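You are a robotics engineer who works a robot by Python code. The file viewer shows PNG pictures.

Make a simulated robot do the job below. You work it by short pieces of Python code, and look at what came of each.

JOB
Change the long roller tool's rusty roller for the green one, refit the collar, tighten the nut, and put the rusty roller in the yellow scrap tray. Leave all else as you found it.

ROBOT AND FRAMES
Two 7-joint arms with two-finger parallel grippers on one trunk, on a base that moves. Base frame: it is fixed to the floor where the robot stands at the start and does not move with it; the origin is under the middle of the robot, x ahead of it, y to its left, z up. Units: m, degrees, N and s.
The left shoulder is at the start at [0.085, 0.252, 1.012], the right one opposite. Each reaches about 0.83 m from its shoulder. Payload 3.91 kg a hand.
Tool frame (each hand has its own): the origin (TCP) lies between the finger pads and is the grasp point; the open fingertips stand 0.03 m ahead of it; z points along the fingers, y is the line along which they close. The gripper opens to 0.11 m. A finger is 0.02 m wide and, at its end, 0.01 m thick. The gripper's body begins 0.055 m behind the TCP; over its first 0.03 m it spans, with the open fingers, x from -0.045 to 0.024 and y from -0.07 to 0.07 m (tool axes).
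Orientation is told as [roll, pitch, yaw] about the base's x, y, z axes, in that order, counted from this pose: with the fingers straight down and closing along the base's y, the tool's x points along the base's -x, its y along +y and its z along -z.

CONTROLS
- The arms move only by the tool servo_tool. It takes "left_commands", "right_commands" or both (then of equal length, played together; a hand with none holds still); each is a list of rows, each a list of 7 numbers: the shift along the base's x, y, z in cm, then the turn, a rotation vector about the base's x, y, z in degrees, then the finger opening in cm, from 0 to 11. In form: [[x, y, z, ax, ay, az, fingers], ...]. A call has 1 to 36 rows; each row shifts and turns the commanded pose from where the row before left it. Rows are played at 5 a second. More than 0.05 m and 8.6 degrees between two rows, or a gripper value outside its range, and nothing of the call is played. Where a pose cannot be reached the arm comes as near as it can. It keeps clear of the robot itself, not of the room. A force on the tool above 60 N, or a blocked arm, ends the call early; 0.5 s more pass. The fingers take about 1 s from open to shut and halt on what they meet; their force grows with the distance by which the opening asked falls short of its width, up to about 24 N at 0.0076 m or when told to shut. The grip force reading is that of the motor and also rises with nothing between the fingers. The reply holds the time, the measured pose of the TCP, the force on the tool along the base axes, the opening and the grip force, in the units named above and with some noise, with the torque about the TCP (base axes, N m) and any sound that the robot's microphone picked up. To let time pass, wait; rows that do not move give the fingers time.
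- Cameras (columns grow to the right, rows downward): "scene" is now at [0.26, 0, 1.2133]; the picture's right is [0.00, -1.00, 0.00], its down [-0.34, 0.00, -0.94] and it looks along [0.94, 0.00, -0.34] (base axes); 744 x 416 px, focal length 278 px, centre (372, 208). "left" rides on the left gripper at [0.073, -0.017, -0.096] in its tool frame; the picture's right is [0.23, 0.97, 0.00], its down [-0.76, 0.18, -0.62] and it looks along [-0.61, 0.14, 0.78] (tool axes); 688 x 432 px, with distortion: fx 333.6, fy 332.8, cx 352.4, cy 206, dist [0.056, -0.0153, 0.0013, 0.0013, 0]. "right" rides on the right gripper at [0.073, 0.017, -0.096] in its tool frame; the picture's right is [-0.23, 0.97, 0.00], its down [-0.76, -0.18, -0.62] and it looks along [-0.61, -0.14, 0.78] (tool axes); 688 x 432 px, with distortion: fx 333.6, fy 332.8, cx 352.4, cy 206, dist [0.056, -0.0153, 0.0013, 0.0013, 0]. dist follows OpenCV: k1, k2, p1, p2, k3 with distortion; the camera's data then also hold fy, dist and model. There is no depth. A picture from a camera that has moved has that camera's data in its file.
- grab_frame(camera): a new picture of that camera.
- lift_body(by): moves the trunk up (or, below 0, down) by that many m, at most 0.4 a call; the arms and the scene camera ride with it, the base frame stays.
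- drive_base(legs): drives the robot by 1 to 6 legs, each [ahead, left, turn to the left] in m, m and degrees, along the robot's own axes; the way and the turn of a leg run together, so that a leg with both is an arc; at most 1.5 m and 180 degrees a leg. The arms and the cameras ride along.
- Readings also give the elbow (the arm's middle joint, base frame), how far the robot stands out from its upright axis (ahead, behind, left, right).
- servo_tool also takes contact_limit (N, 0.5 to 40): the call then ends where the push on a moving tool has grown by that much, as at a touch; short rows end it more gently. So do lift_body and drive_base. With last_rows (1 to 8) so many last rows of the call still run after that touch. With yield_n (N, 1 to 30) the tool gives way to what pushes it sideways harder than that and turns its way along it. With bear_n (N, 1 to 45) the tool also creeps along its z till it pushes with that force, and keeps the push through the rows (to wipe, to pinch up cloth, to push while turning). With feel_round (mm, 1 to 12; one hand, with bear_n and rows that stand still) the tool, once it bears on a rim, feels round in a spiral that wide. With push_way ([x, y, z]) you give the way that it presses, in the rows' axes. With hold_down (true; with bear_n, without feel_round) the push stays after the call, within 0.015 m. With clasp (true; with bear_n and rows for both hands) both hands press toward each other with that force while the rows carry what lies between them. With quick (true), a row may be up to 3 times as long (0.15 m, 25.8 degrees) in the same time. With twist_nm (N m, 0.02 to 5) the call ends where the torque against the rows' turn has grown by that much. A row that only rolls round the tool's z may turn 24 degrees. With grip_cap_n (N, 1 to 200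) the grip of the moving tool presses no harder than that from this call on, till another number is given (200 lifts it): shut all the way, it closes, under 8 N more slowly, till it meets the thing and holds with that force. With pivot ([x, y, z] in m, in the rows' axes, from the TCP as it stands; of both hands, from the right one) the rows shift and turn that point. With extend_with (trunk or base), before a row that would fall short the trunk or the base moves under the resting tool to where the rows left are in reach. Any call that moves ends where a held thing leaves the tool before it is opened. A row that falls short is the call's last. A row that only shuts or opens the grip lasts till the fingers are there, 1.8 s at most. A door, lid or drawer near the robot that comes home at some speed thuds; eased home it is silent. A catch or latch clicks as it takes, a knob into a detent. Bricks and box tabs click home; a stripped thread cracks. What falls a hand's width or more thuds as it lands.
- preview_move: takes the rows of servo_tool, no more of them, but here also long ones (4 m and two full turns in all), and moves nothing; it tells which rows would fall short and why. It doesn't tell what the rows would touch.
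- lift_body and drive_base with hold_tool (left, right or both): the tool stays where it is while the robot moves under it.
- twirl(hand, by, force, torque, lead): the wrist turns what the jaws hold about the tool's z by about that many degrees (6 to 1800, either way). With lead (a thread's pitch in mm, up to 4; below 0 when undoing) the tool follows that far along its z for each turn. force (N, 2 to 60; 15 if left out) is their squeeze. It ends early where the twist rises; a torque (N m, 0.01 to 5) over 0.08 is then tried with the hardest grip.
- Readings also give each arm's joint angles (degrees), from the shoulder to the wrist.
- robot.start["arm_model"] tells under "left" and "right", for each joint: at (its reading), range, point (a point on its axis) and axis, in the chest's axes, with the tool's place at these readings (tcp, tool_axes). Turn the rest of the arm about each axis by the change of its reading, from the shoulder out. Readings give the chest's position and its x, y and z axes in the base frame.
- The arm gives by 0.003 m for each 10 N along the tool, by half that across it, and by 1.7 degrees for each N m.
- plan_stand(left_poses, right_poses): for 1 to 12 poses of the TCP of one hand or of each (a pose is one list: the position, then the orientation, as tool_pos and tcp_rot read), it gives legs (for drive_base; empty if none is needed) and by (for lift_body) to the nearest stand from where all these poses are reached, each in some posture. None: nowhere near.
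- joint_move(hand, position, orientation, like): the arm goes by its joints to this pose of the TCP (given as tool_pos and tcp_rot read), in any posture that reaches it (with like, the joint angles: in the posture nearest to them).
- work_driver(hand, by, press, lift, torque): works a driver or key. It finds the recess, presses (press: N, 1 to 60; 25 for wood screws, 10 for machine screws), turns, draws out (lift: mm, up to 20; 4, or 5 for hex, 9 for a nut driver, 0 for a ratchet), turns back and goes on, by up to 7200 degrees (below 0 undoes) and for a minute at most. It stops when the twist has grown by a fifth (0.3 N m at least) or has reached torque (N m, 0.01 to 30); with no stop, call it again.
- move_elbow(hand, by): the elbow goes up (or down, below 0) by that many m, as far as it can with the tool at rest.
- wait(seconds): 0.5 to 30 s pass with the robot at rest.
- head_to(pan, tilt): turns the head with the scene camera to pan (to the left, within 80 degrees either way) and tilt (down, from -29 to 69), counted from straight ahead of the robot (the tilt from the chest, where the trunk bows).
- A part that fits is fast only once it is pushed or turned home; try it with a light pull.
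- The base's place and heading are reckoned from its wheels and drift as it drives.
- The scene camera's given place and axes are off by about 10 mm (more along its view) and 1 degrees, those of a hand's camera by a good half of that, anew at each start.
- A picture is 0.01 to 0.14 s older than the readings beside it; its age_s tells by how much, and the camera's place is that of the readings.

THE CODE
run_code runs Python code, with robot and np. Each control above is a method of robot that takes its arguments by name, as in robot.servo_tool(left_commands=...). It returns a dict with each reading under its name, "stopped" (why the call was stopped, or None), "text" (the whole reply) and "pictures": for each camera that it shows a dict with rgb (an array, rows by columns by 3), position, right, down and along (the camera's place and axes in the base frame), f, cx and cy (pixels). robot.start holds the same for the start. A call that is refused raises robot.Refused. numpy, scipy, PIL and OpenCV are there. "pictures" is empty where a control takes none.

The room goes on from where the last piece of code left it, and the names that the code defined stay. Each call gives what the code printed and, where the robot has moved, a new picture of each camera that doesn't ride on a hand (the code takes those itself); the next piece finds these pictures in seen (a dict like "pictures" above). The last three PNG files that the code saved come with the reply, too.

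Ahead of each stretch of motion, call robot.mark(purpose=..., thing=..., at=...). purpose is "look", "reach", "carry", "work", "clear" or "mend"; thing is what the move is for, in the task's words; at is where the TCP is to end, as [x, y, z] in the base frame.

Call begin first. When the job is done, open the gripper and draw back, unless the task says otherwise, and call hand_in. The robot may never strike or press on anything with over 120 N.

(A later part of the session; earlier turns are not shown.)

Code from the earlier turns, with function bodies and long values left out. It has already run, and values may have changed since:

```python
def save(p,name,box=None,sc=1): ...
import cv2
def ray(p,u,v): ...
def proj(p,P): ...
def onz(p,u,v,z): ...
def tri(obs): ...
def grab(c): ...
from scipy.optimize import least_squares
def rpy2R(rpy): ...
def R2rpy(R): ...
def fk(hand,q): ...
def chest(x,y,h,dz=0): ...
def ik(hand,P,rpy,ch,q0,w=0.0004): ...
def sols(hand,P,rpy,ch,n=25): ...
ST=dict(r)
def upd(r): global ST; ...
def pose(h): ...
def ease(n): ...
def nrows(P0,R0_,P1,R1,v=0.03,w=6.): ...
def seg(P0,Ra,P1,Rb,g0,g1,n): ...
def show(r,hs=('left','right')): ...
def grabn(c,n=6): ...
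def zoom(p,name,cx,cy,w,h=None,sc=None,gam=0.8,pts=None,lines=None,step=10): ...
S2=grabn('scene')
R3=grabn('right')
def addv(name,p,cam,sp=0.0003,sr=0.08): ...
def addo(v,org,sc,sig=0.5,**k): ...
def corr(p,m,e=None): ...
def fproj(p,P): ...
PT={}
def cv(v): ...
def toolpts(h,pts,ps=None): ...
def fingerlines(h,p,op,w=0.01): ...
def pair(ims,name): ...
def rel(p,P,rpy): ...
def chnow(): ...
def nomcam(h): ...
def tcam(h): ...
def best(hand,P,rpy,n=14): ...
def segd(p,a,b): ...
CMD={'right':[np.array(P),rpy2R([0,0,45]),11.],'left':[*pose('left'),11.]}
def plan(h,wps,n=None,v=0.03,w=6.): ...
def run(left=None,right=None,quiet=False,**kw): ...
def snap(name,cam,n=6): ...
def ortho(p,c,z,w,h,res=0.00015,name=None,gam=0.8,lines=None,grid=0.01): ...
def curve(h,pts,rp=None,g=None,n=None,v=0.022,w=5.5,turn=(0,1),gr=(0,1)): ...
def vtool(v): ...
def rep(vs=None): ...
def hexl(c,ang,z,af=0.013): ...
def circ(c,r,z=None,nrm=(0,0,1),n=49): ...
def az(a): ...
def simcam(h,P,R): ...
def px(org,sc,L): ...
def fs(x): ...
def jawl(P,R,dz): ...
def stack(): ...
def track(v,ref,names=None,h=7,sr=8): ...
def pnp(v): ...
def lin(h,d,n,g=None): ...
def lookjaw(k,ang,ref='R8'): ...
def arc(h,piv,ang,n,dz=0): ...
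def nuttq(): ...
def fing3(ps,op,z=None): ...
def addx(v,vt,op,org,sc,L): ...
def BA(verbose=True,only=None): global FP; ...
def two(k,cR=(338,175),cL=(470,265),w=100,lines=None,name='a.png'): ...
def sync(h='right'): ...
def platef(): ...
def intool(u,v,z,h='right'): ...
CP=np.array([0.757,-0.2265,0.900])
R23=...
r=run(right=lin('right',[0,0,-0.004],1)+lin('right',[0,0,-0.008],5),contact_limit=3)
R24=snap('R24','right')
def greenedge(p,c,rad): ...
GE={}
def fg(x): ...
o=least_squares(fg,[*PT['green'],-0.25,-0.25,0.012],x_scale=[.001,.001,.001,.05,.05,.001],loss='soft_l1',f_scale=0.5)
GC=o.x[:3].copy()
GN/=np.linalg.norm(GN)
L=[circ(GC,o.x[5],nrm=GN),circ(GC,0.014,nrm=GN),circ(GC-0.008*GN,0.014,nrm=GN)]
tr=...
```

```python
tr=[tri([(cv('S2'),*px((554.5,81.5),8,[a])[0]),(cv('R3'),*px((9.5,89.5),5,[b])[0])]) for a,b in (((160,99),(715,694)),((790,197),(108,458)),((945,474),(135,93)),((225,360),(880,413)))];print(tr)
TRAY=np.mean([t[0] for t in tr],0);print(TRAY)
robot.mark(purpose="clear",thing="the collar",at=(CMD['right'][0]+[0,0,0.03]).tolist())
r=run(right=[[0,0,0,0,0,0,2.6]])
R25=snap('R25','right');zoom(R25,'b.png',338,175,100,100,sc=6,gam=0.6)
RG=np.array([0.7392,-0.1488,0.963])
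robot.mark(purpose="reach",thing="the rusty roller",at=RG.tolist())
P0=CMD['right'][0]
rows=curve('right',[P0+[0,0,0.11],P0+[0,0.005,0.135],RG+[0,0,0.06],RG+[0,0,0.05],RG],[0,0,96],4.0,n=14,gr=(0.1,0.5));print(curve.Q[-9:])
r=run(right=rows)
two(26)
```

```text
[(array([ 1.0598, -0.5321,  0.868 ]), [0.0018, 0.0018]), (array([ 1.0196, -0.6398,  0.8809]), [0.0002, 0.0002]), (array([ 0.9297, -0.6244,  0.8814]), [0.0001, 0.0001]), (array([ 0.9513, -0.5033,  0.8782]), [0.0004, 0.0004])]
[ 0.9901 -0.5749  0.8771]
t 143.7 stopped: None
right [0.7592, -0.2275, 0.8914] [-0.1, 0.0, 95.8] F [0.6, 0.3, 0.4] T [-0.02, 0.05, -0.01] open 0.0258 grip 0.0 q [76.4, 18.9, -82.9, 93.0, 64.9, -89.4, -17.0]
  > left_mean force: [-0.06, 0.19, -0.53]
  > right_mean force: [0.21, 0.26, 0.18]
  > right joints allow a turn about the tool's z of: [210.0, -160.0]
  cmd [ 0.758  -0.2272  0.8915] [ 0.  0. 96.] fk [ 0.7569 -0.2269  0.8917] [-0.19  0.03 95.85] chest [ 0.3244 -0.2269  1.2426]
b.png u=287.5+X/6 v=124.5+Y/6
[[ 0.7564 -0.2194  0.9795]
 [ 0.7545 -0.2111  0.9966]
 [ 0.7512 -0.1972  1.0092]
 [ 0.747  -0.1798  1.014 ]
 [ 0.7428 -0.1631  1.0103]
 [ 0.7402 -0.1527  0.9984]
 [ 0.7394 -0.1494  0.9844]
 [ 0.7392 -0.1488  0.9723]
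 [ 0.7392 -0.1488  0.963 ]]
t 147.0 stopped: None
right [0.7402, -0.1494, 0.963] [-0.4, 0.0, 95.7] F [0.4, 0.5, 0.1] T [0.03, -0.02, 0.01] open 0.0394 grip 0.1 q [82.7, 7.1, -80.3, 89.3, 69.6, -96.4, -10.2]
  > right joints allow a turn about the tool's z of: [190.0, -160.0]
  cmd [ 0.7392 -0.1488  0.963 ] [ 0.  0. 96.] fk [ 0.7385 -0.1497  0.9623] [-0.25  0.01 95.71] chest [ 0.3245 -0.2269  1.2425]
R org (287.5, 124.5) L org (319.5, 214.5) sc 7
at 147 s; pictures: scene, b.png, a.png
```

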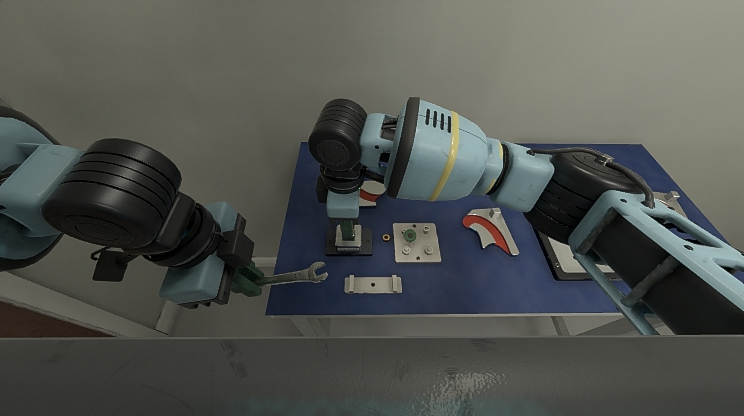

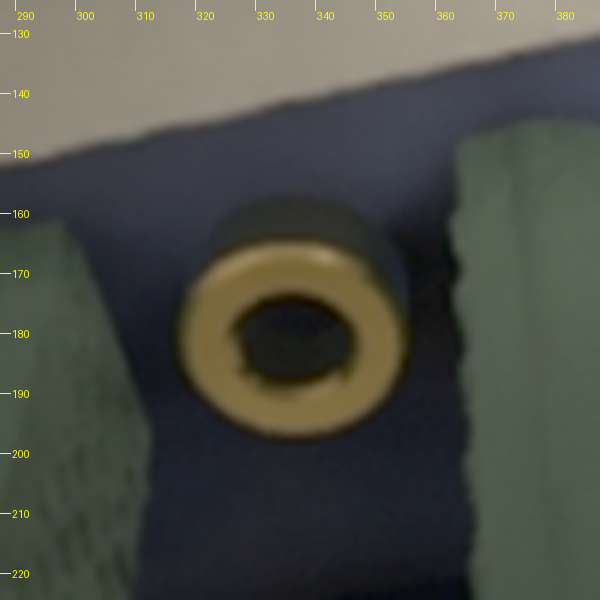

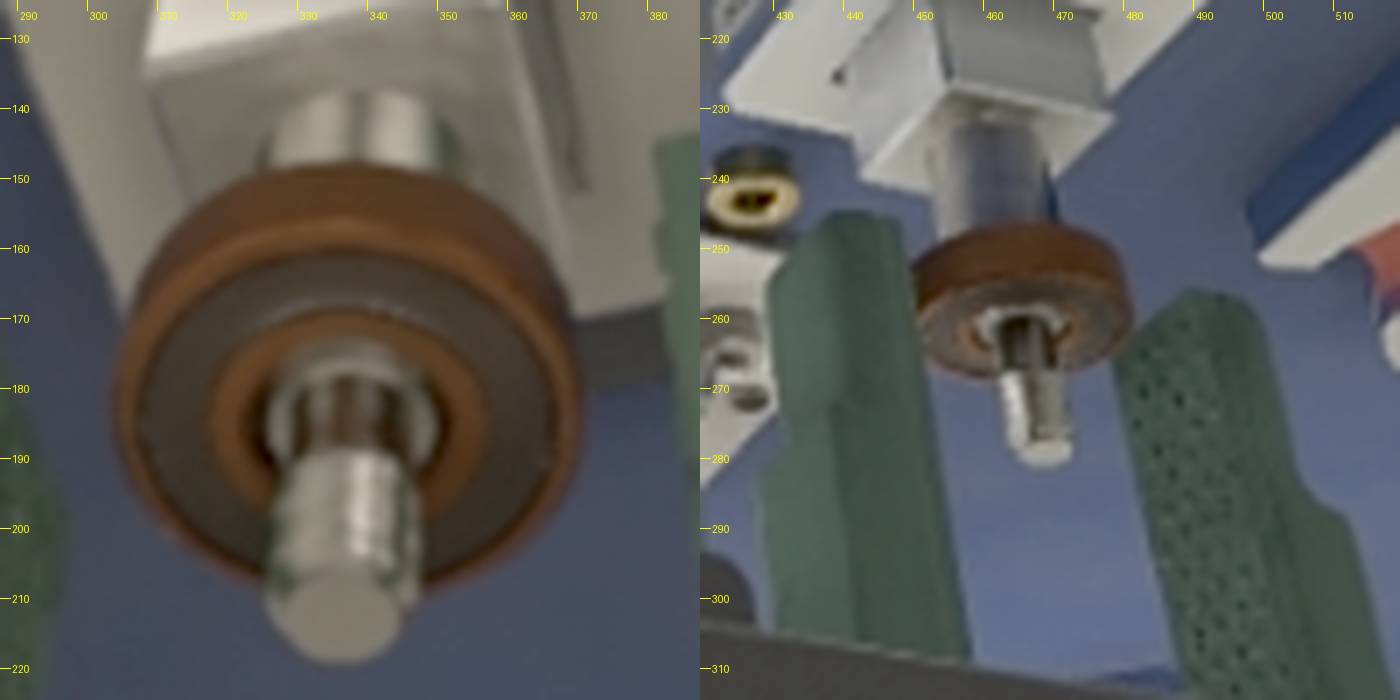

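```python
c=intool(337.5,185,0.022);print(c);d=CMD['right'][1]@[c[0],c[1],0]+[0,0,-0.0002]
r=run(right=lin('right',d,1,3.4)+[[0,0,0,0,0,0,3.0],[0,0,0,0,0,0,2.15]])
two(27,name='b.png')
robot.mark(purpose="carry",thing="the rusty roller, to the yellow scrap tray",at=[0.975,-0.562,0.894])
r=run(right=lin('right',[0,0,0.003],1)+lin('right',[0,0,0.027],3),contact_limit=8)
two(28,cR=(338,160),w=120)
```

```text
[-0.0006  0.0004  0.022 ]
t 148.1 stopped: None
right [0.7403, -0.148, 0.9624] [-0.4, 0.0, 95.7] F [-0.3, 0.3, 0.5] T [0.01, 0.02, 0.0] open 0.0276 grip 16.5 q [82.7, 7.0, -80.3, 89.3, 69.5, -96.4, -10.2]
  > left_mean force: [-0.01, -0.01, -0.65]
  > right_mean force: [0.18, 0.26, 0.13]
  > right joints allow a turn about the tool's z of: [190.0, -160.0]
  cmd [ 0.7387 -0.1482  0.9628] [ 0.  0. 96.] fk [ 0.7383 -0.1488  0.9625] [-0.35 -0.   95.79] chest [ 0.3245 -0.2268  1.2425]
R org (287.5, 124.5) L org (319.5, 214.5) sc 7
t 149.8 stopped: None
right [0.7377, -0.15, 0.9922] [-0.4, 0.0, 95.7] F [-0.3, -0.5, -0.7] T [0.05, 0.0, 0.01] open 0.0276 grip 14.2 q [84.9, 7.0, -78.1, 90.8, 71.8, -99.4, -9.2]
  > right joints allow a turn about the tool's z of: [190.0, -160.0]
  cmd [ 0.7387 -0.1482  0.9928] [ 0.  0. 96.] fk [ 0.7375 -0.1498  0.9927] [-0.33  0.03 95.78] chest [ 0.3245 -0.2269  1.2425]
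R org (277.5, 99.5) L org (289.5, 204.5) sc 6
at 150 s; pictures: scene, b.png, a.png
```

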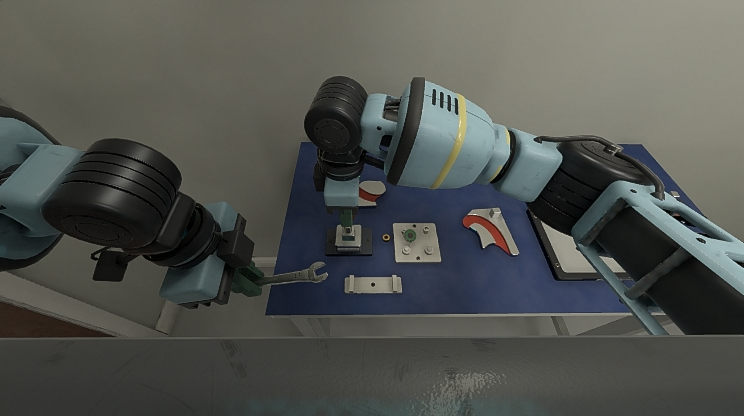

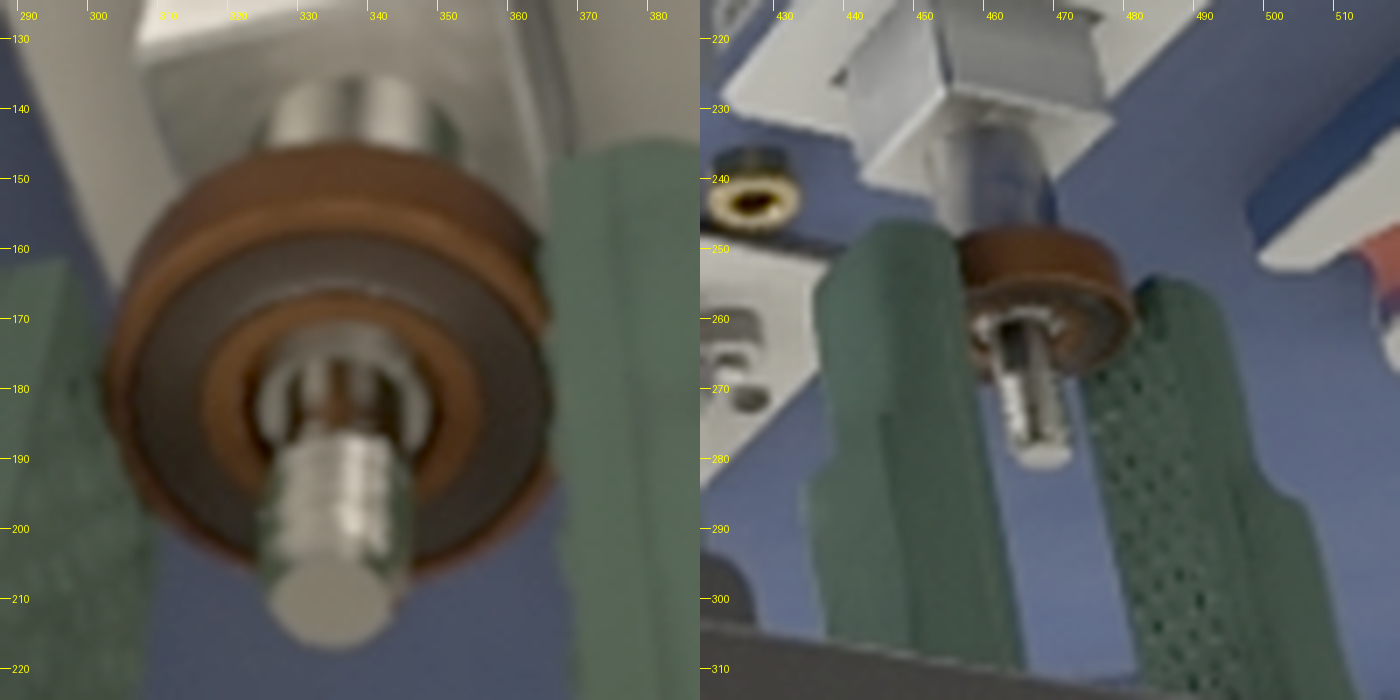

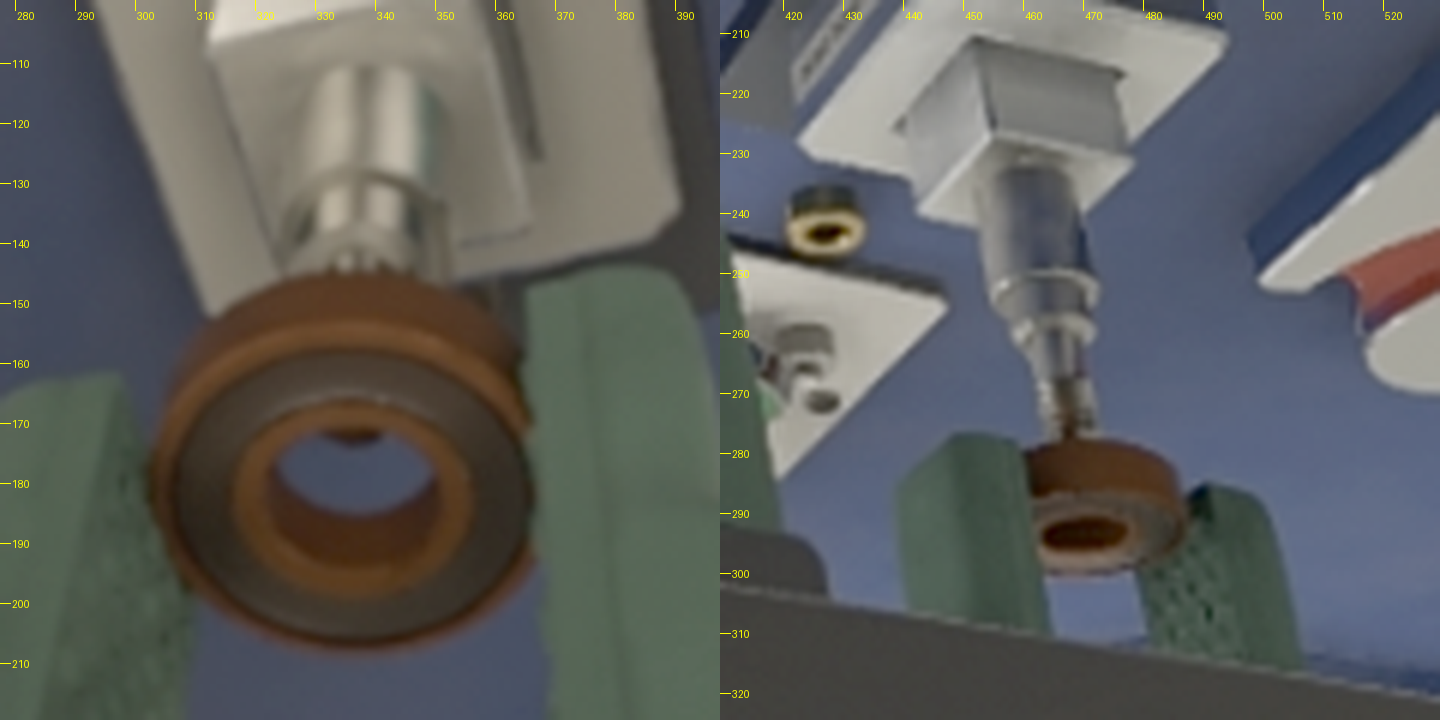

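```python
RP=np.array([0.7346,-0.3187,0.904]);off=np.array([0.0005,0.0012,0])
robot.mark(purpose="carry",thing="the rusty roller, to the spare peg until its turn",at=RP.tolist())
P0=CMD['right'][0]
rows=curve('right',[P0+[0,0,0.02],P0+[0,-0.05,0.02],RP+off+[0,0,0.08],RP+off+[0,0,0.014]],n=11);print(curve.Q[:4])
r=run(right=rows)
R29=snap('R29','right');save(R29,'r.png',sc=2)
pc,e1,e2=platef();PEG={k:pc+0.024*(a*e1+b*e2) for k,a,b in (('FR',1,-1),('FL',1,1),('NR',-1,-1),('NL',-1,1))}
L=[circ(PEG[k],r_,z) for k in ('NR','NL') for r_,z in((0.009,0.866),(0.009,0.8735),(0.004,0.877))]+[circ(PT['scN'],0.0035),circ(PT['scF'],0.0035)]
zoom(R29,'a.png',330,180,240,170,sc=6,gam=0.7,lines=[fproj(cv('R29'),l) for l in L]);rep(['R29'])
```

```text
[[ 0.7387 -0.1482  0.9928]
 [ 0.7387 -0.1551  1.002 ]
 [ 0.7385 -0.1712  1.005 ]
 [ 0.7381 -0.191   1.004 ]]
t 152.3 stopped: None
right [0.7359, -0.3194, 0.9182] [-0.4, 0.0, 95.7] F [0.6, 0.1, 0.5] T [0.01, -0.02, -0.01] open 0.0276 grip 14.2 q [75.1, 35.4, -79.6, 110.2, 66.7, -91.7, -17.1]
  > right joints allow a turn about the tool's z of: [200.0, -160.0]
  cmd [ 0.7351 -0.3175  0.918 ] [ 0.  0. 96.] fk [ 0.7346 -0.3191  0.9178] [-0.32 -0.07 95.64] chest [ 0.3243 -0.2269  1.2428]
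a.png u=209.5+X/6 v=94.5+Y/6
R29 [ 0.7353 -0.3188  0.9174] [-0.29  0.09 95.66] ('read', [0.6, -0.6, 0.8]) ('fk', [-0.7, -0.3, 0.4]) ('cmd', [-0.2, 1.3, 0.6])
at 152 s; pictures: scene, r.png, a.png
```

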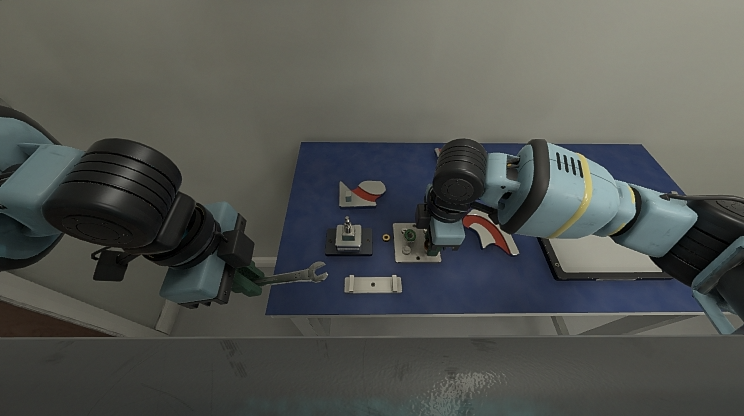

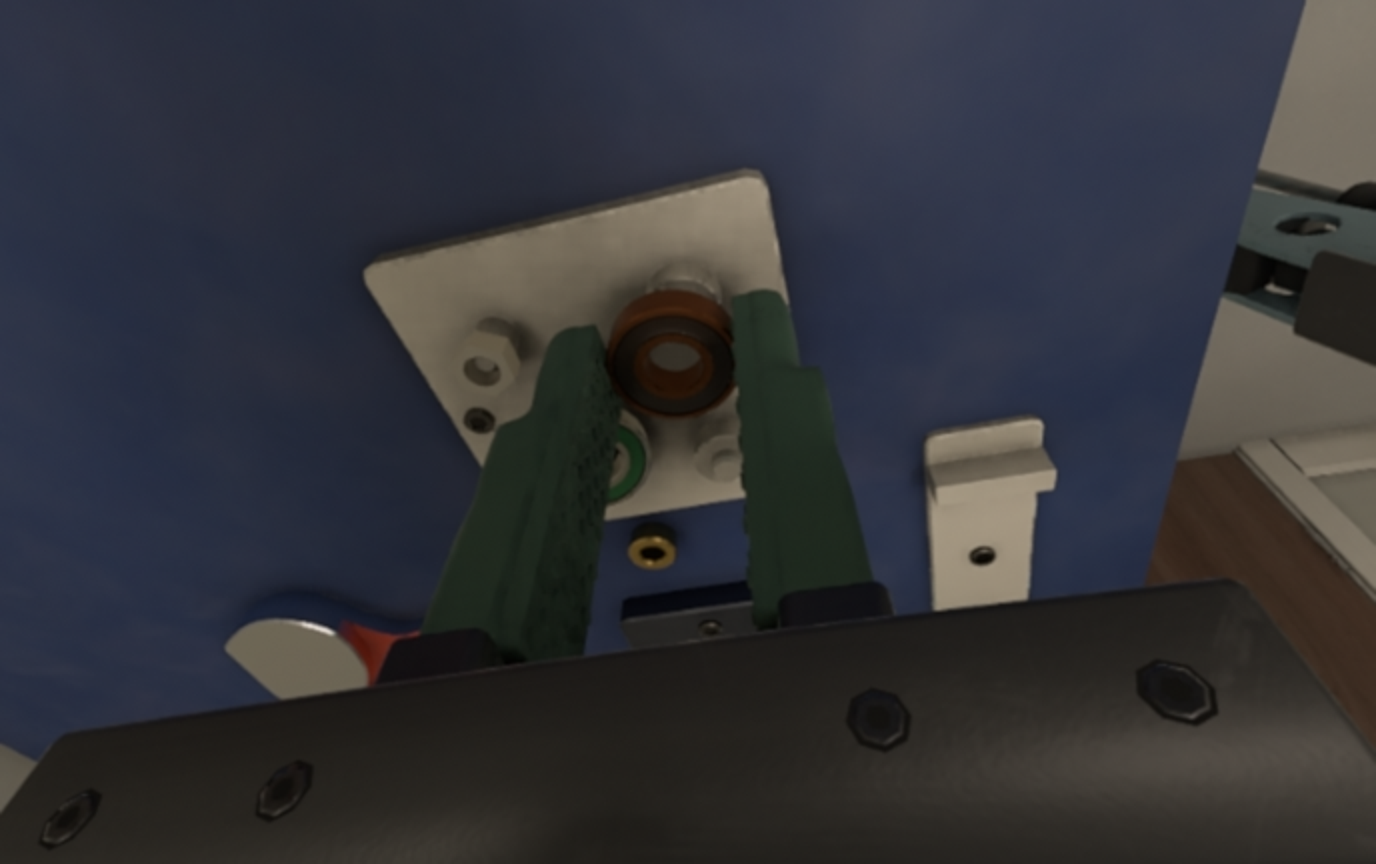

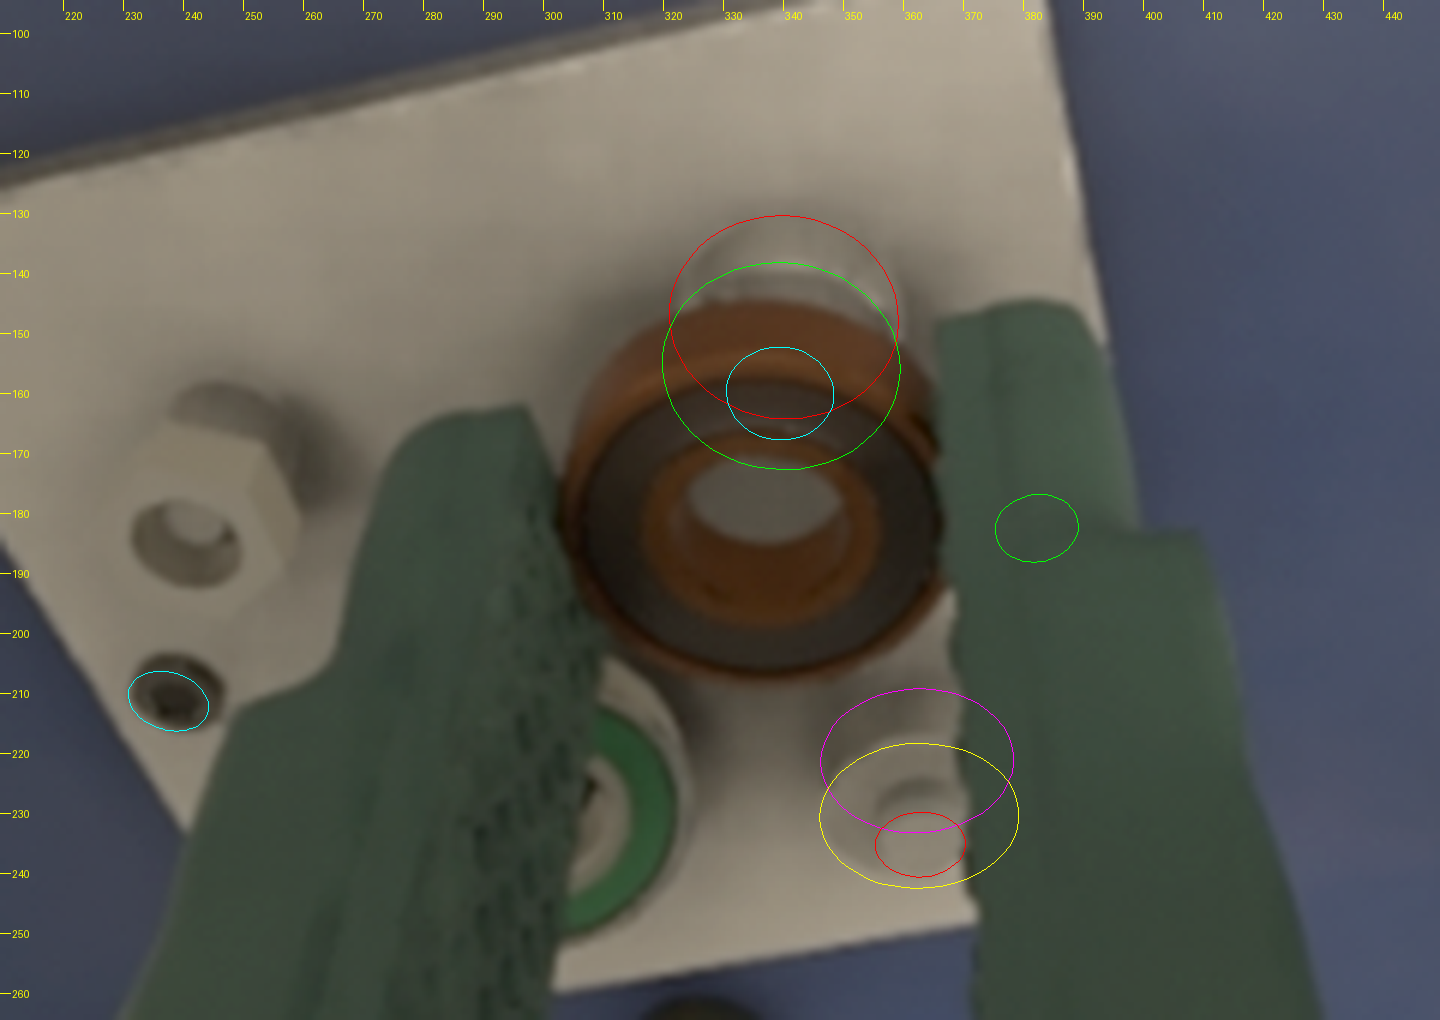

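```python
addo('R29',(209.5,94.5),6,scF=(179,696),pegNL=(926,840));addo('R29',(-.5,-.5),2,sig=0.7,scW=(982,555),hR=(711,629),bRF=(936,487),bRN=(1056,469),bRN2=(1053,489))
pnp('R29');rep(['R29']);P,R=vtool('R29');b=P+R@[0,0,0.03];d=np.r_[PEG['NR'][:2],0.8738]-b;print(b,d)
r=run(right=lin('right',[d[0],d[1],-0.007],2)+lin('right',[0,0,d[2]+0.007-0.001],3),contact_limit=3)
sync();CMD['right'][1]=rpy2R([-0.25,0,95.8]);CMD['right'][2]=2.15
R30=snap('R30','right');zoom(R30,'a.png',330,190,240,170,sc=5,gam=0.7)
```

```text
R29 pnp [ 0.5 -0.4  0.9] [ 0.05  0.04 -0.03] res 1.1
R29 [ 0.7358 -0.3191  0.9184] [-0.26  0.04 95.63] ('read', [0.1, -0.3, -0.2]) ('fk', [-1.2, 0.0, -0.6]) ('cmd', [-0.7, 1.6, -0.4])
[ 0.736  -0.3191  0.8884] [-0.0014  0.0004 -0.0146]
t 154.1 stopped: stopped in row 5 (right hand): the force on the tool changed by as much as was asked; the commanded pose now lies on the row's line, as far along as the tool got
right [0.7332, -0.3182, 0.9044] [-0.4, 0.0, 95.7] F [-0.3, -0.1, -0.2] T [0.02, 0.03, 0.02] open 0.0276 grip 14.1 q [73.9, 35.1, -80.4, 109.4, 65.3, -90.5, -17.4]
  > right joints allow a turn about the tool's z of: [200.0, -160.0]
  > stopped in row 5 (right hand): the force on the tool changed by as much as was asked; the commanded pose now lies on the row's line, as far along as the tool got
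  cmd [ 0.7332 -0.3182  0.9044] [-0.4  0.  95.7] fk [ 0.7326 -0.3181  0.9043] [-0.24 -0.05 95.75] chest [ 0.3242 -0.2269  1.2428]
  now [ 0.7329 -0.3182  0.9043] fk [ 0.7326 -0.3181  0.9043]
a.png u=209.5+X/5 v=104.5+Y/5
at 154 s; pictures: scene, a.png
```

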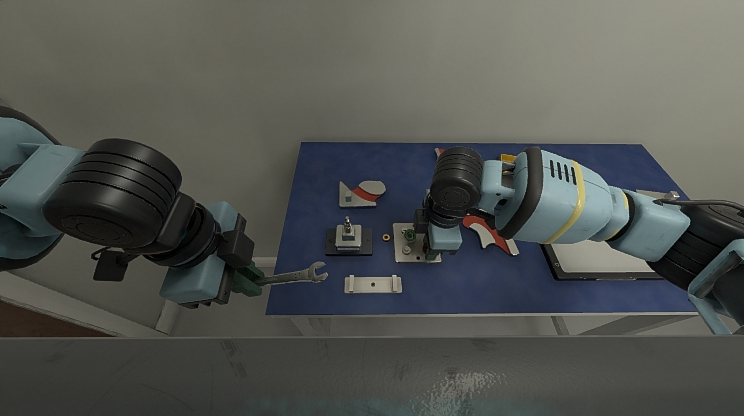

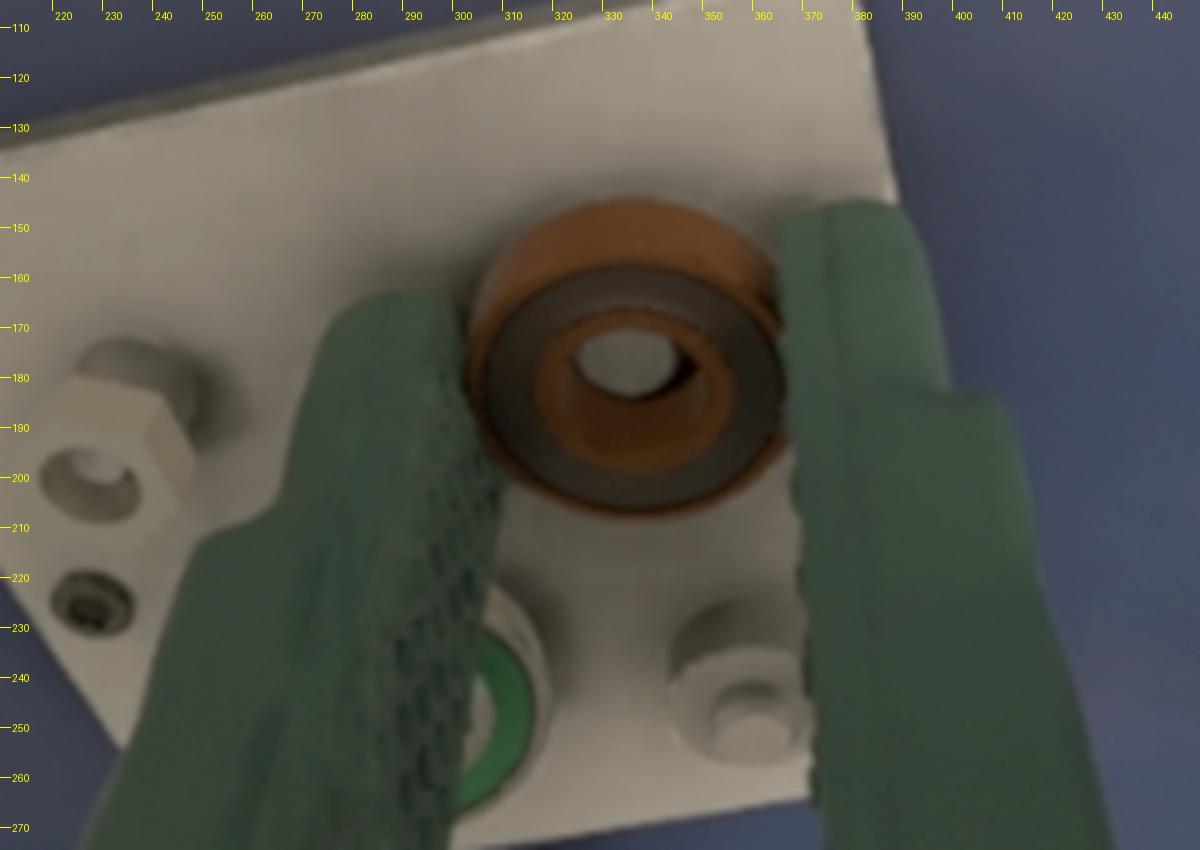

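```python
addo('R30',(209.5,104.5),5,scF=(93,604),pegNL=(754,738));pnp('R30');rep(['R30']);RUSTPOSE=vtool('R30')
robot.mark(purpose="clear",thing="the rusty roller",at=(CMD['right'][0]+[0,0,0.02]).tolist())
r=run(right=[[0,0,0,0,0,0,3.6]])
CMD['right'][0]=RUSTPOSE[0].copy()
RGr=rpy2R([0,-19.5,36]);GG=GC-RGr[:,2]*0.0225;GPRE=GG-RGr[:,2]*0.02
robot.mark(purpose="reach",thing="the green roller",at=GG.tolist())
P0=CMD['right'][0]
rows=curve('right',[P0+[0,0,0.035],P0+[0,0.003,0.04],GPRE-RGr[:,2]*0.025,GPRE],RGr,n=14,turn=(0.17,0.95));print(np.abs(rows).max(0),robot.preview_move(right_commands=rows)['text'])
r=run(right=rows)
R31=snap('R31','right');save(R31,'r.png',sc=2)
L=[circ(GC,0.012,nrm=GN)]+[circ(PEG[k],0.004,0.877) for k in ('NL',)]+[circ(PT['scN'],0.0035),circ(PT['scF'],0.0035)]
zoom(R31,'a.png',340,130,260,190,sc=5,gam=0.7,lines=[fproj(cv('R31'),l) for l in L]);rep(['R31'])
```

```text
R30 pnp [-0.1  0.1  0.5] [ 0.03 -0.11  0.1 ] res 1.5
R30 [ 0.7341 -0.318   0.9047] [-0.37 -0.06 95.77] ('read', [-0.9, -0.2, -0.3]) ('fk', [-1.4, -0.2, -0.4]) ('cmd', [-1.2, -0.2, -0.3])
t 154.7 stopped: None
right [0.7333, -0.3183, 0.9044] [-0.4, 0.0, 95.7] F [0.5, 0.0, -0.6] T [-0.03, 0.02, 0.04] open 0.0361 grip 0.1 q [73.9, 35.1, -80.4, 109.4, 65.3, -90.5, -17.4]
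  > left_mean force: [-0.16, -0.03, -0.75]
  > right_mean force: [-0.13, 0.05, 0.17]
  > right joints allow a turn about the tool's z of: [200.0, -160.0]
  cmd [ 0.7329 -0.3182  0.9043] [-0.25  0.   95.8 ] fk [ 0.7326 -0.3181  0.9043] [-0.25 -0.06 95.75] chest [ 0.3242 -0.2269  1.2428]
[0.2743 0.5868 0.5967 2.1355 0.9229 6.744  3.6   ] every row is in reach
t 157.8 stopped: None
right [0.7519, -0.2861, 0.9191] [-0.1, -19.5, 36.2] F [-0.2, 0.3, 0.1] T [-0.04, 0.01, 0.0] open 0.0361 grip 0.0 q [63.5, 35.4, -70.4, 116.6, 46.4, -84.7, 42.9]
  > right joints allow a turn about the tool's z of: [180.0, -260.0]
  cmd [ 0.7514 -0.2862  0.9178] [  0.  -19.5  36. ] fk [ 0.7496 -0.2864  0.9176] [ -0.04 -19.39  36.11] chest [ 0.3243 -0.2269  1.2428]
a.png u=209.5+X/5 v=34.5+Y/5
R31 [ 0.751  -0.287   0.9183] [ -0.11 -19.37  36.21] ('read', [0.9, 0.9, 0.8]) ('fk', [-1.4, 0.6, -0.7]) ('cmd', [0.4, 0.8, -0.5])
at 158 s; pictures: scene, r.png, a.png
```

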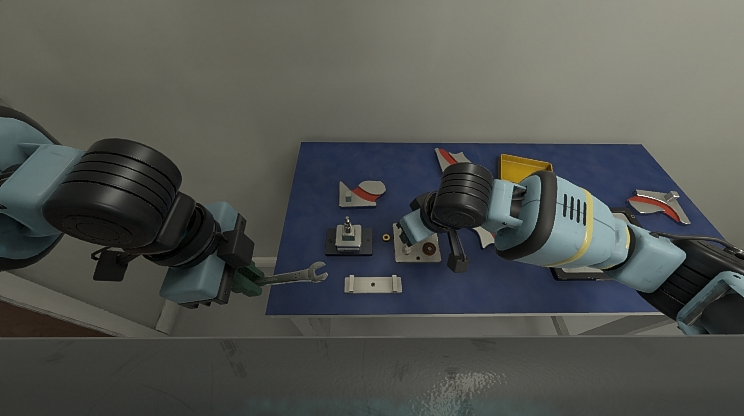

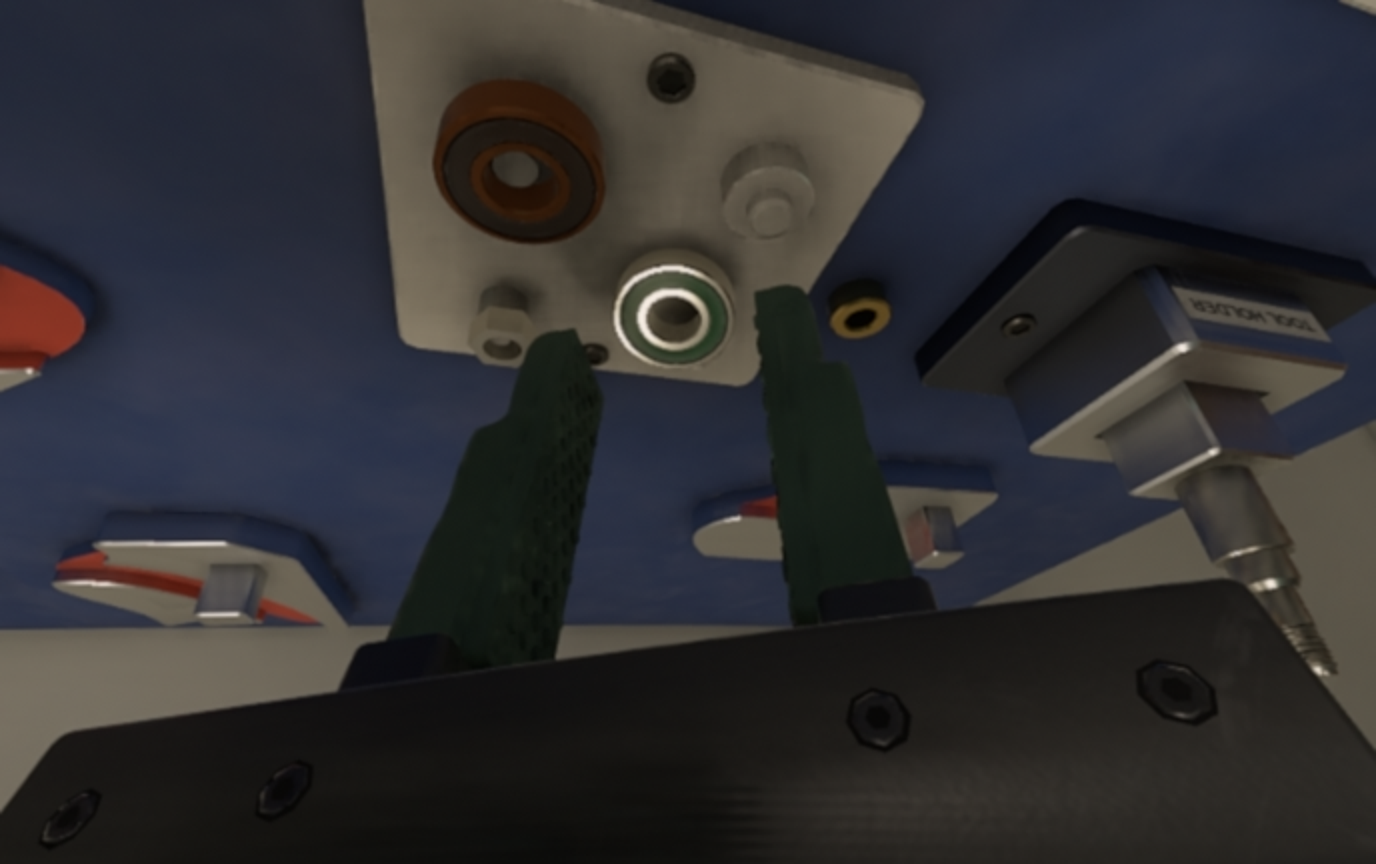

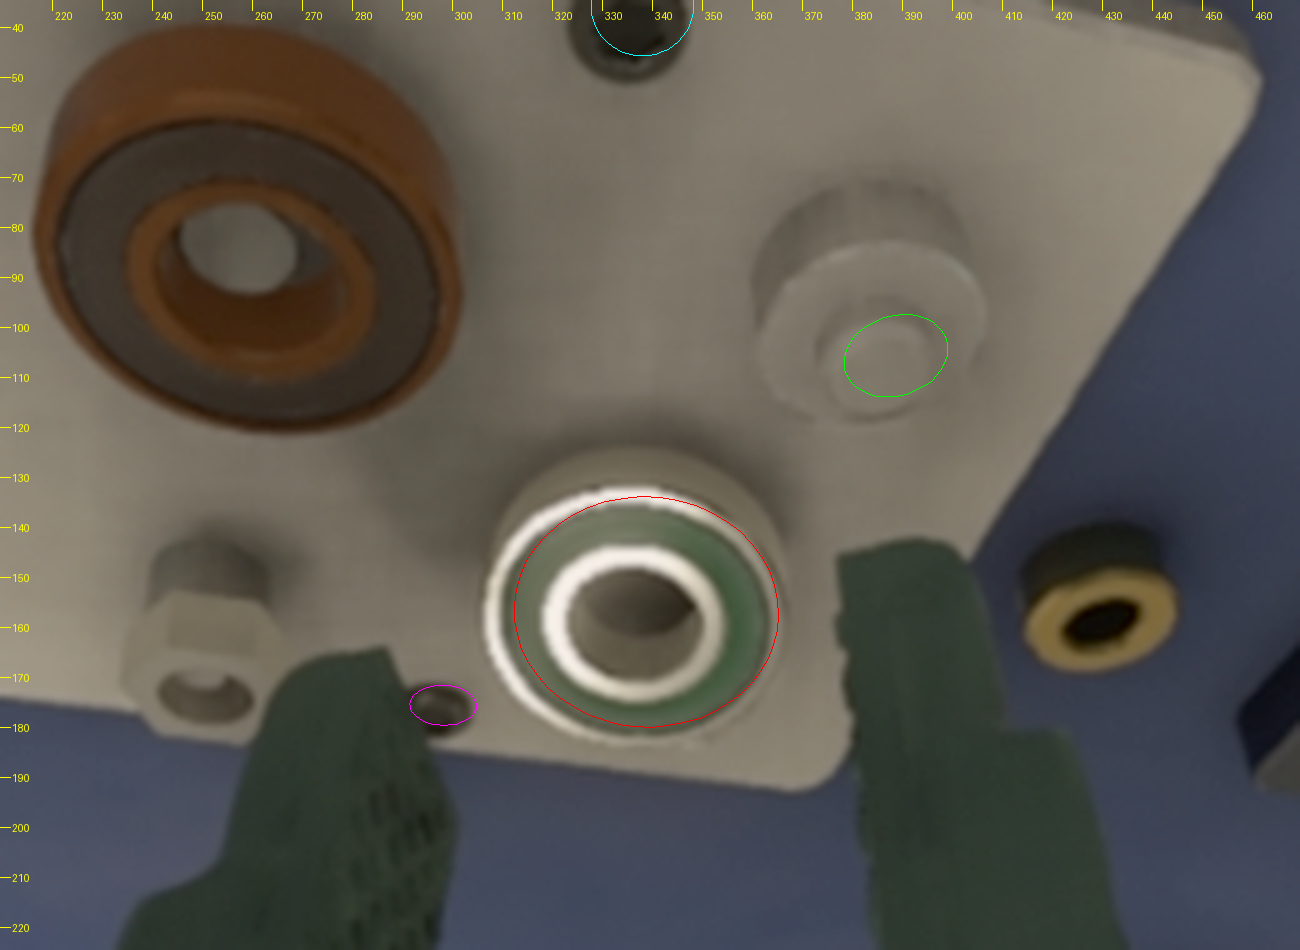

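```python
addo('R31',(209.5,34.5),5,pegNL=(875,367),green=(633,625),scF=(437,709))
addo('R31',(-.5,-.5),2,sig=0.6,scN=(671,78),hR=(1019,326))
BA(only=('sc','peg','green','n13c'));rep(['R13','R18','R24','R30','R31'])
GE={}
for v in ('R24','R23','R5','R3','L5','S2'):
    p=cv(v);c=fproj(p,PT['green'])[0];rad=0.012*p['f']/((PT['green']-p['position'])@p['along']);GE[v]=(p,np.array([ray(p,*map(float,q))[1] for q in greenedge(p,c,rad)]),rad)
# bright outer rim in R31
g=cv2.cvtColor(R31['rgb'],cv2.COLOR_RGB2GRAY).astype(np.float32);pts=[]
for t in np.linspace(0,2*np.pi,48,endpoint=False):
    rr_=np.linspace(0.75,1.25,60);u=(336.1+15.8*rr_*np.cos(t)).astype(np.float32);v=(159.2+13.6*rr_*np.sin(t)).astype(np.float32)
    pr=cv2.remap(g,u[None],v[None],cv2.INTER_CUBIC)[0];w=np.clip(pr-0.85*pr.max(),0,None);pts.append(((u*w).sum()/w.sum(),(v*w).sum()/w.sum()))
p=cv('R31');D31=np.array([ray(p,*map(float,q))[1] for q in pts])
def fg2(x):
    n=np.array([x[3],x[4],1.]);n/=np.linalg.norm(n);t=((x[:3]-p['position'])@n)/(D31@n);X=p['position']+D31*t[:,None];e=np.linalg.norm(X-x[:3],axis=1)*2200
    return np.r_[fg(x),2*(e-e.mean())]
o=least_squares(fg2,[*GC,-0.27,-0.19,0.012],x_scale=[.001,.001,.001,.05,.05,.001],loss='soft_l1',f_scale=0.5)
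GC=o.x[:3].copy();GN=np.array([o.x[3],o.x[4],1]);GN/=np.linalg.norm(GN);print(GC,GN,'r',o.x[5],'tilt',np.degrees(np.arccos(GN[2])),'az',np.degrees(np.arctan2(GN[1],GN[0])),np.sqrt((o.fun**2).mean()))
P,R=vtool('R31');print('in tool',R.T@(GC-P),R.T@GN)
```

```text
scene [3.47 0.43 8.74] [ 0.17  1.22 -0.38] +- [2.62 2.68 1.83] [0.3  0.29 0.21]
left [ 4.53 -1.79 -5.23] [ 0.21 -0.23 -0.08] +- [0.43 0.72 0.78] [0.16 0.14 0.11]
right [ 5.2  -7.26  3.46] [-0.54  0.5  -0.11] +- [0.35 0.68 0.77] [0.13 0.12 0.09]
finger [0.0095 0.0284] [0.0001 0.0009] [0.6 1.5 0.4 0.8 0.7 0.4 1.  0.7 1.3 1.2 1.  0.7 0.1 0.5 1.5 0.9 0.6 0.8 2.1 1.3 1.3] cross [[-0.0, 0.0], [-0.8, 0.6], [-0.4, 1.2], [0.2, -0.1]]
scF [ 0.7952 -0.2875  0.8668] [0.3 0.3 1. ]
scN [ 0.7162 -0.2967  0.8669] [0.3 0.3 1. ]
pegNL [ 0.7291 -0.2713  0.8775] [0.2 0.3 1. ]
pegNR [ 0.7346 -0.3188  0.8775] [0.3 0.4 1.1]
green [ 0.7627 -0.2782  0.8782] [0.3 0.3 1. ]
pegFR [ 0.7816 -0.3143  0.8804] [2.2 2.4 6.8]
scW [ 0.6512 -0.2094  0.8642] [0.5 0.5 1.1]
n13c [ 0.7394 -0.1492  0.9545] [0.4 0.4 1.1]
pegFL [ 0.7759 -0.2662  0.8792] [2.7 3.1 8.6]
L5 rms 0.35 {'shLN': 1.5}
R13 [ 0.7397 -0.1497  0.9916] [ 0.25  0.25 95.91] ('read', [-0.1, 0.4, -0.3]) ('fk', [0.1, 0.0, 0.3]) ('cmd', [-0.2, 0.1, 0.4])
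R18 [ 0.7822 -0.3126  0.9041] [-0.11  0.11 96.35] ('read', [0.6, 0.3, -0.1]) ('fk', [-1.0, 0.1, 0.4]) ('cmd', [0.6, 0.3, -0.1])
R24 [ 0.7576 -0.2277  0.8915] [-0.12  0.15 95.81] ('read', [1.5, 0.2, -0.1]) ('fk', [-0.8, 0.7, 0.2]) ('cmd', [0.4, 0.4, 0.1])
R30 [ 0.734  -0.318   0.9045] [-0.34 -0.06 95.72] ('read', [-0.8, -0.2, -0.1]) ('fk', [-1.3, -0.1, -0.3]) ('cmd', [-1.1, -0.1, -0.2])
R31 [ 0.7501 -0.2863  0.9182] [ -0.06 -19.31  36.21] ('read', [1.8, 0.2, 0.9]) ('fk', [-0.5, -0.1, -0.6]) ('cmd', [1.3, 0.1, -0.4])
[ 0.7629 -0.2781  0.8782] [-0.2614 -0.2051  0.9432] r 0.012008747608733496 tilt 19.409202710641154 az -141.88230237235288 0.43605417350970804
in tool [-0.0012 -0.0009  0.0427] [ 0.0016 -0.0122 -0.9999]
at 158 s; pictures: none, as the robot has not moved
```

```python
d=R@np.array([-0.0012,-0.0009,0.0]);dz=R@np.array([0,0,0.0205])
r=run(right=lin('right',d+dz*0.4,2)+lin('right',dz*0.6,3),contact_limit=3)
R32=snap('R32','right');zoom(R32,'a.png',336,180,200,140,sc=6,gam=0.7,lines=[fproj(tcam('right'),circ([0,0,0.0222],0.012))])
```

```text
t 159.2 stopped: None
right [0.7581, -0.2815, 0.8983] [-0.1, -19.5, 36.3] F [0.4, -0.7, 0.0] T [0.0, 0.01, 0.02] open 0.0361 grip 0.1 q [62.3, 34.2, -71.3, 113.3, 44.7, -82.3, 41.5]
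  > right joints allow a turn about the tool's z of: [180.0, -260.0]
  cmd [ 0.7583 -0.2823  0.8989] [  0.  -19.5  36. ] fk [ 0.7558 -0.2816  0.8982] [ -0.07 -19.38  36.35] chest [ 0.3243 -0.2269  1.2428]
a.png u=235.5+X/6 v=109.5+Y/6
at 159 s; pictures: scene, a.png
```

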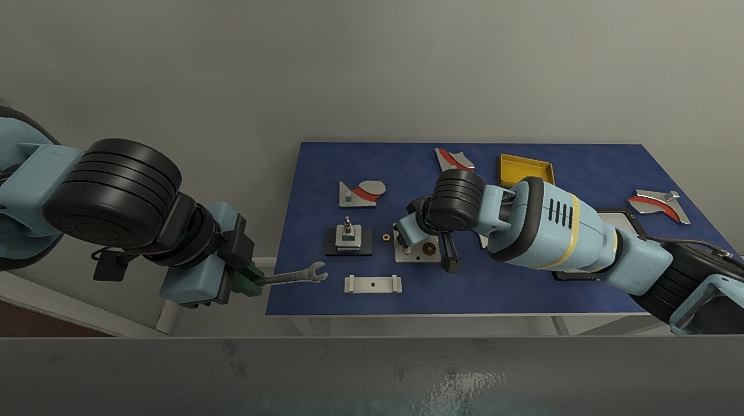

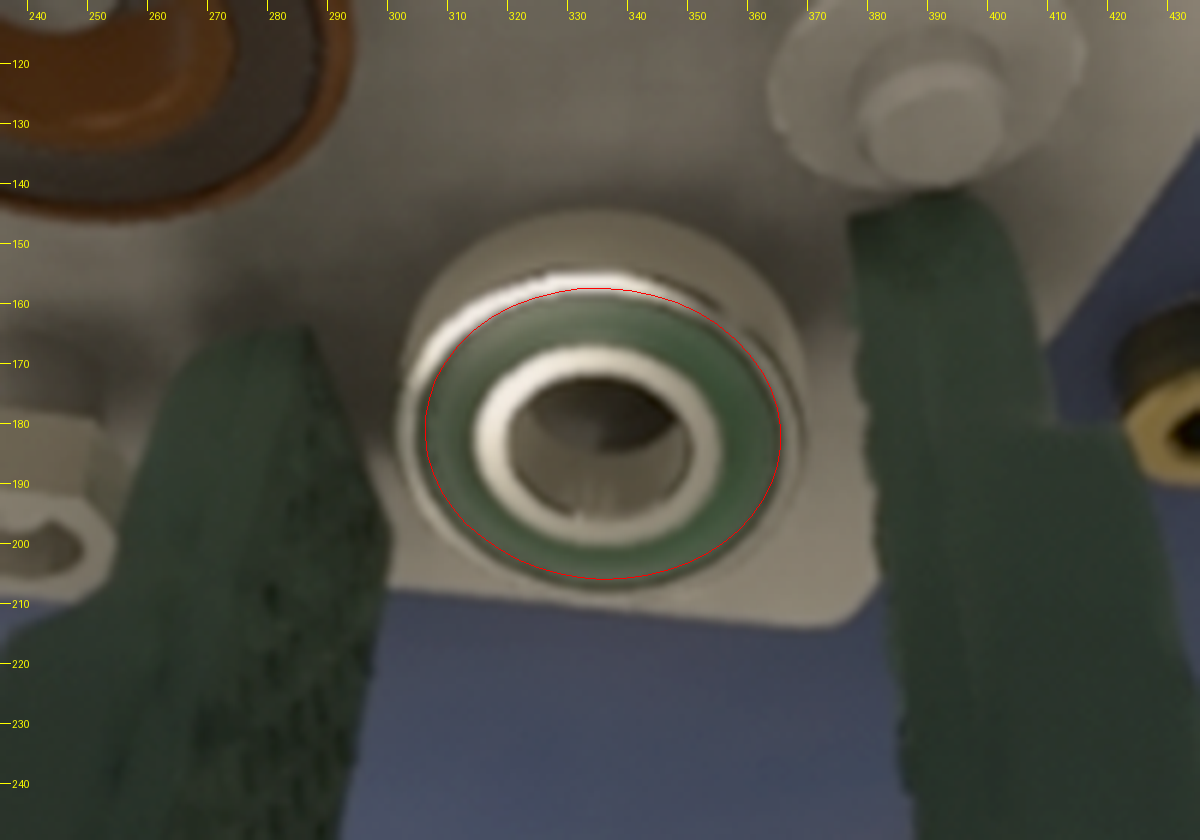

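```python
r=run(right=[[0,0,0,0,0,0,3.1],[0,0,0,0,0,0,2.15]])
R33=snap('R33','right');zoom(R33,'b.png',336,180,120,100,sc=6,gam=0.7,lines=[fproj(tcam('right'),circ([0,0,0.0222],0.012))])
if 0.026<ST['right_opening']<0.029:
    SP=np.array([0.7393,-0.1491,0.9925]);off=np.array([0.0010,0.0,0])
    robot.mark(purpose="carry",thing="the green roller, onto the spindle",at=[0.7393,-0.1491,0.9625])
    P0=CMD['right'][0]
    rows=curve('right',[P0+[-0.005,-0.004,0.07],P0+[-0.005,0.02,0.125],SP+off+[0,-0.01,0.04],SP+off],[0,0,96],n=15,turn=(0.1,0.9));print(curve.Q[-6:],np.abs(rows).max(0))
    r=run(right=rows)
    two(34,cR=(338,160),w=120)
```

```text
t 160.6 stopped: None
right [0.758, -0.2815, 0.8981] [-0.1, -19.4, 36.3] F [-0.5, 0.1, 0.5] T [0.01, 0.0, 0.01] open 0.0269 grip 14.4 q [62.3, 34.2, -71.3, 113.2, 44.7, -82.3, 41.5]
  > left_mean force: [0.17, 0.13, -0.91]
  > right_mean force: [-0.08, 0.01, -0.06]
  > right joints allow a turn about the tool's z of: [180.0, -260.0]
  cmd [ 0.7583 -0.2823  0.8989] [  0.  -19.5  36. ] fk [ 0.7563 -0.2819  0.8979] [ -0.11 -19.33  36.28] chest [ 0.3243 -0.2269  1.2428]
b.png u=275.5+X/6 v=129.5+Y/6
[[ 0.746  -0.2047  1.0137]
 [ 0.7442 -0.1883  1.0148]
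 [ 0.7426 -0.1734  1.0127]
 [ 0.7413 -0.1611  1.0077]
 [ 0.7405 -0.1528  1.0003]
 [ 0.7403 -0.1491  0.9925]] [0.1874 1.683  1.5536 1.9408 0.8641 6.1818 2.15  ]
t 164.1 stopped: None
right [0.7387, -0.1502, 0.993] [0.2, -0.1, 96.2] F [0.4, 0.8, 0.4] T [0.04, 0.04, 0.01] open 0.0269 grip 14.0 q [84.3, 6.9, -77.6, 90.3, 71.7, -99.6, -10.2]
  > right joints allow a turn about the tool's z of: [190.0, -160.0]
  cmd [ 0.7403 -0.1491  0.9925] [ 0.  0. 96.] fk [ 0.7379 -0.1497  0.9926] [ 0.08 -0.11 96.24] chest [ 0.3239 -0.2269  1.2433]
R org (277.5, 99.5) L org (289.5, 204.5) sc 6
at 164 s; pictures: scene, b.png, a.png
```

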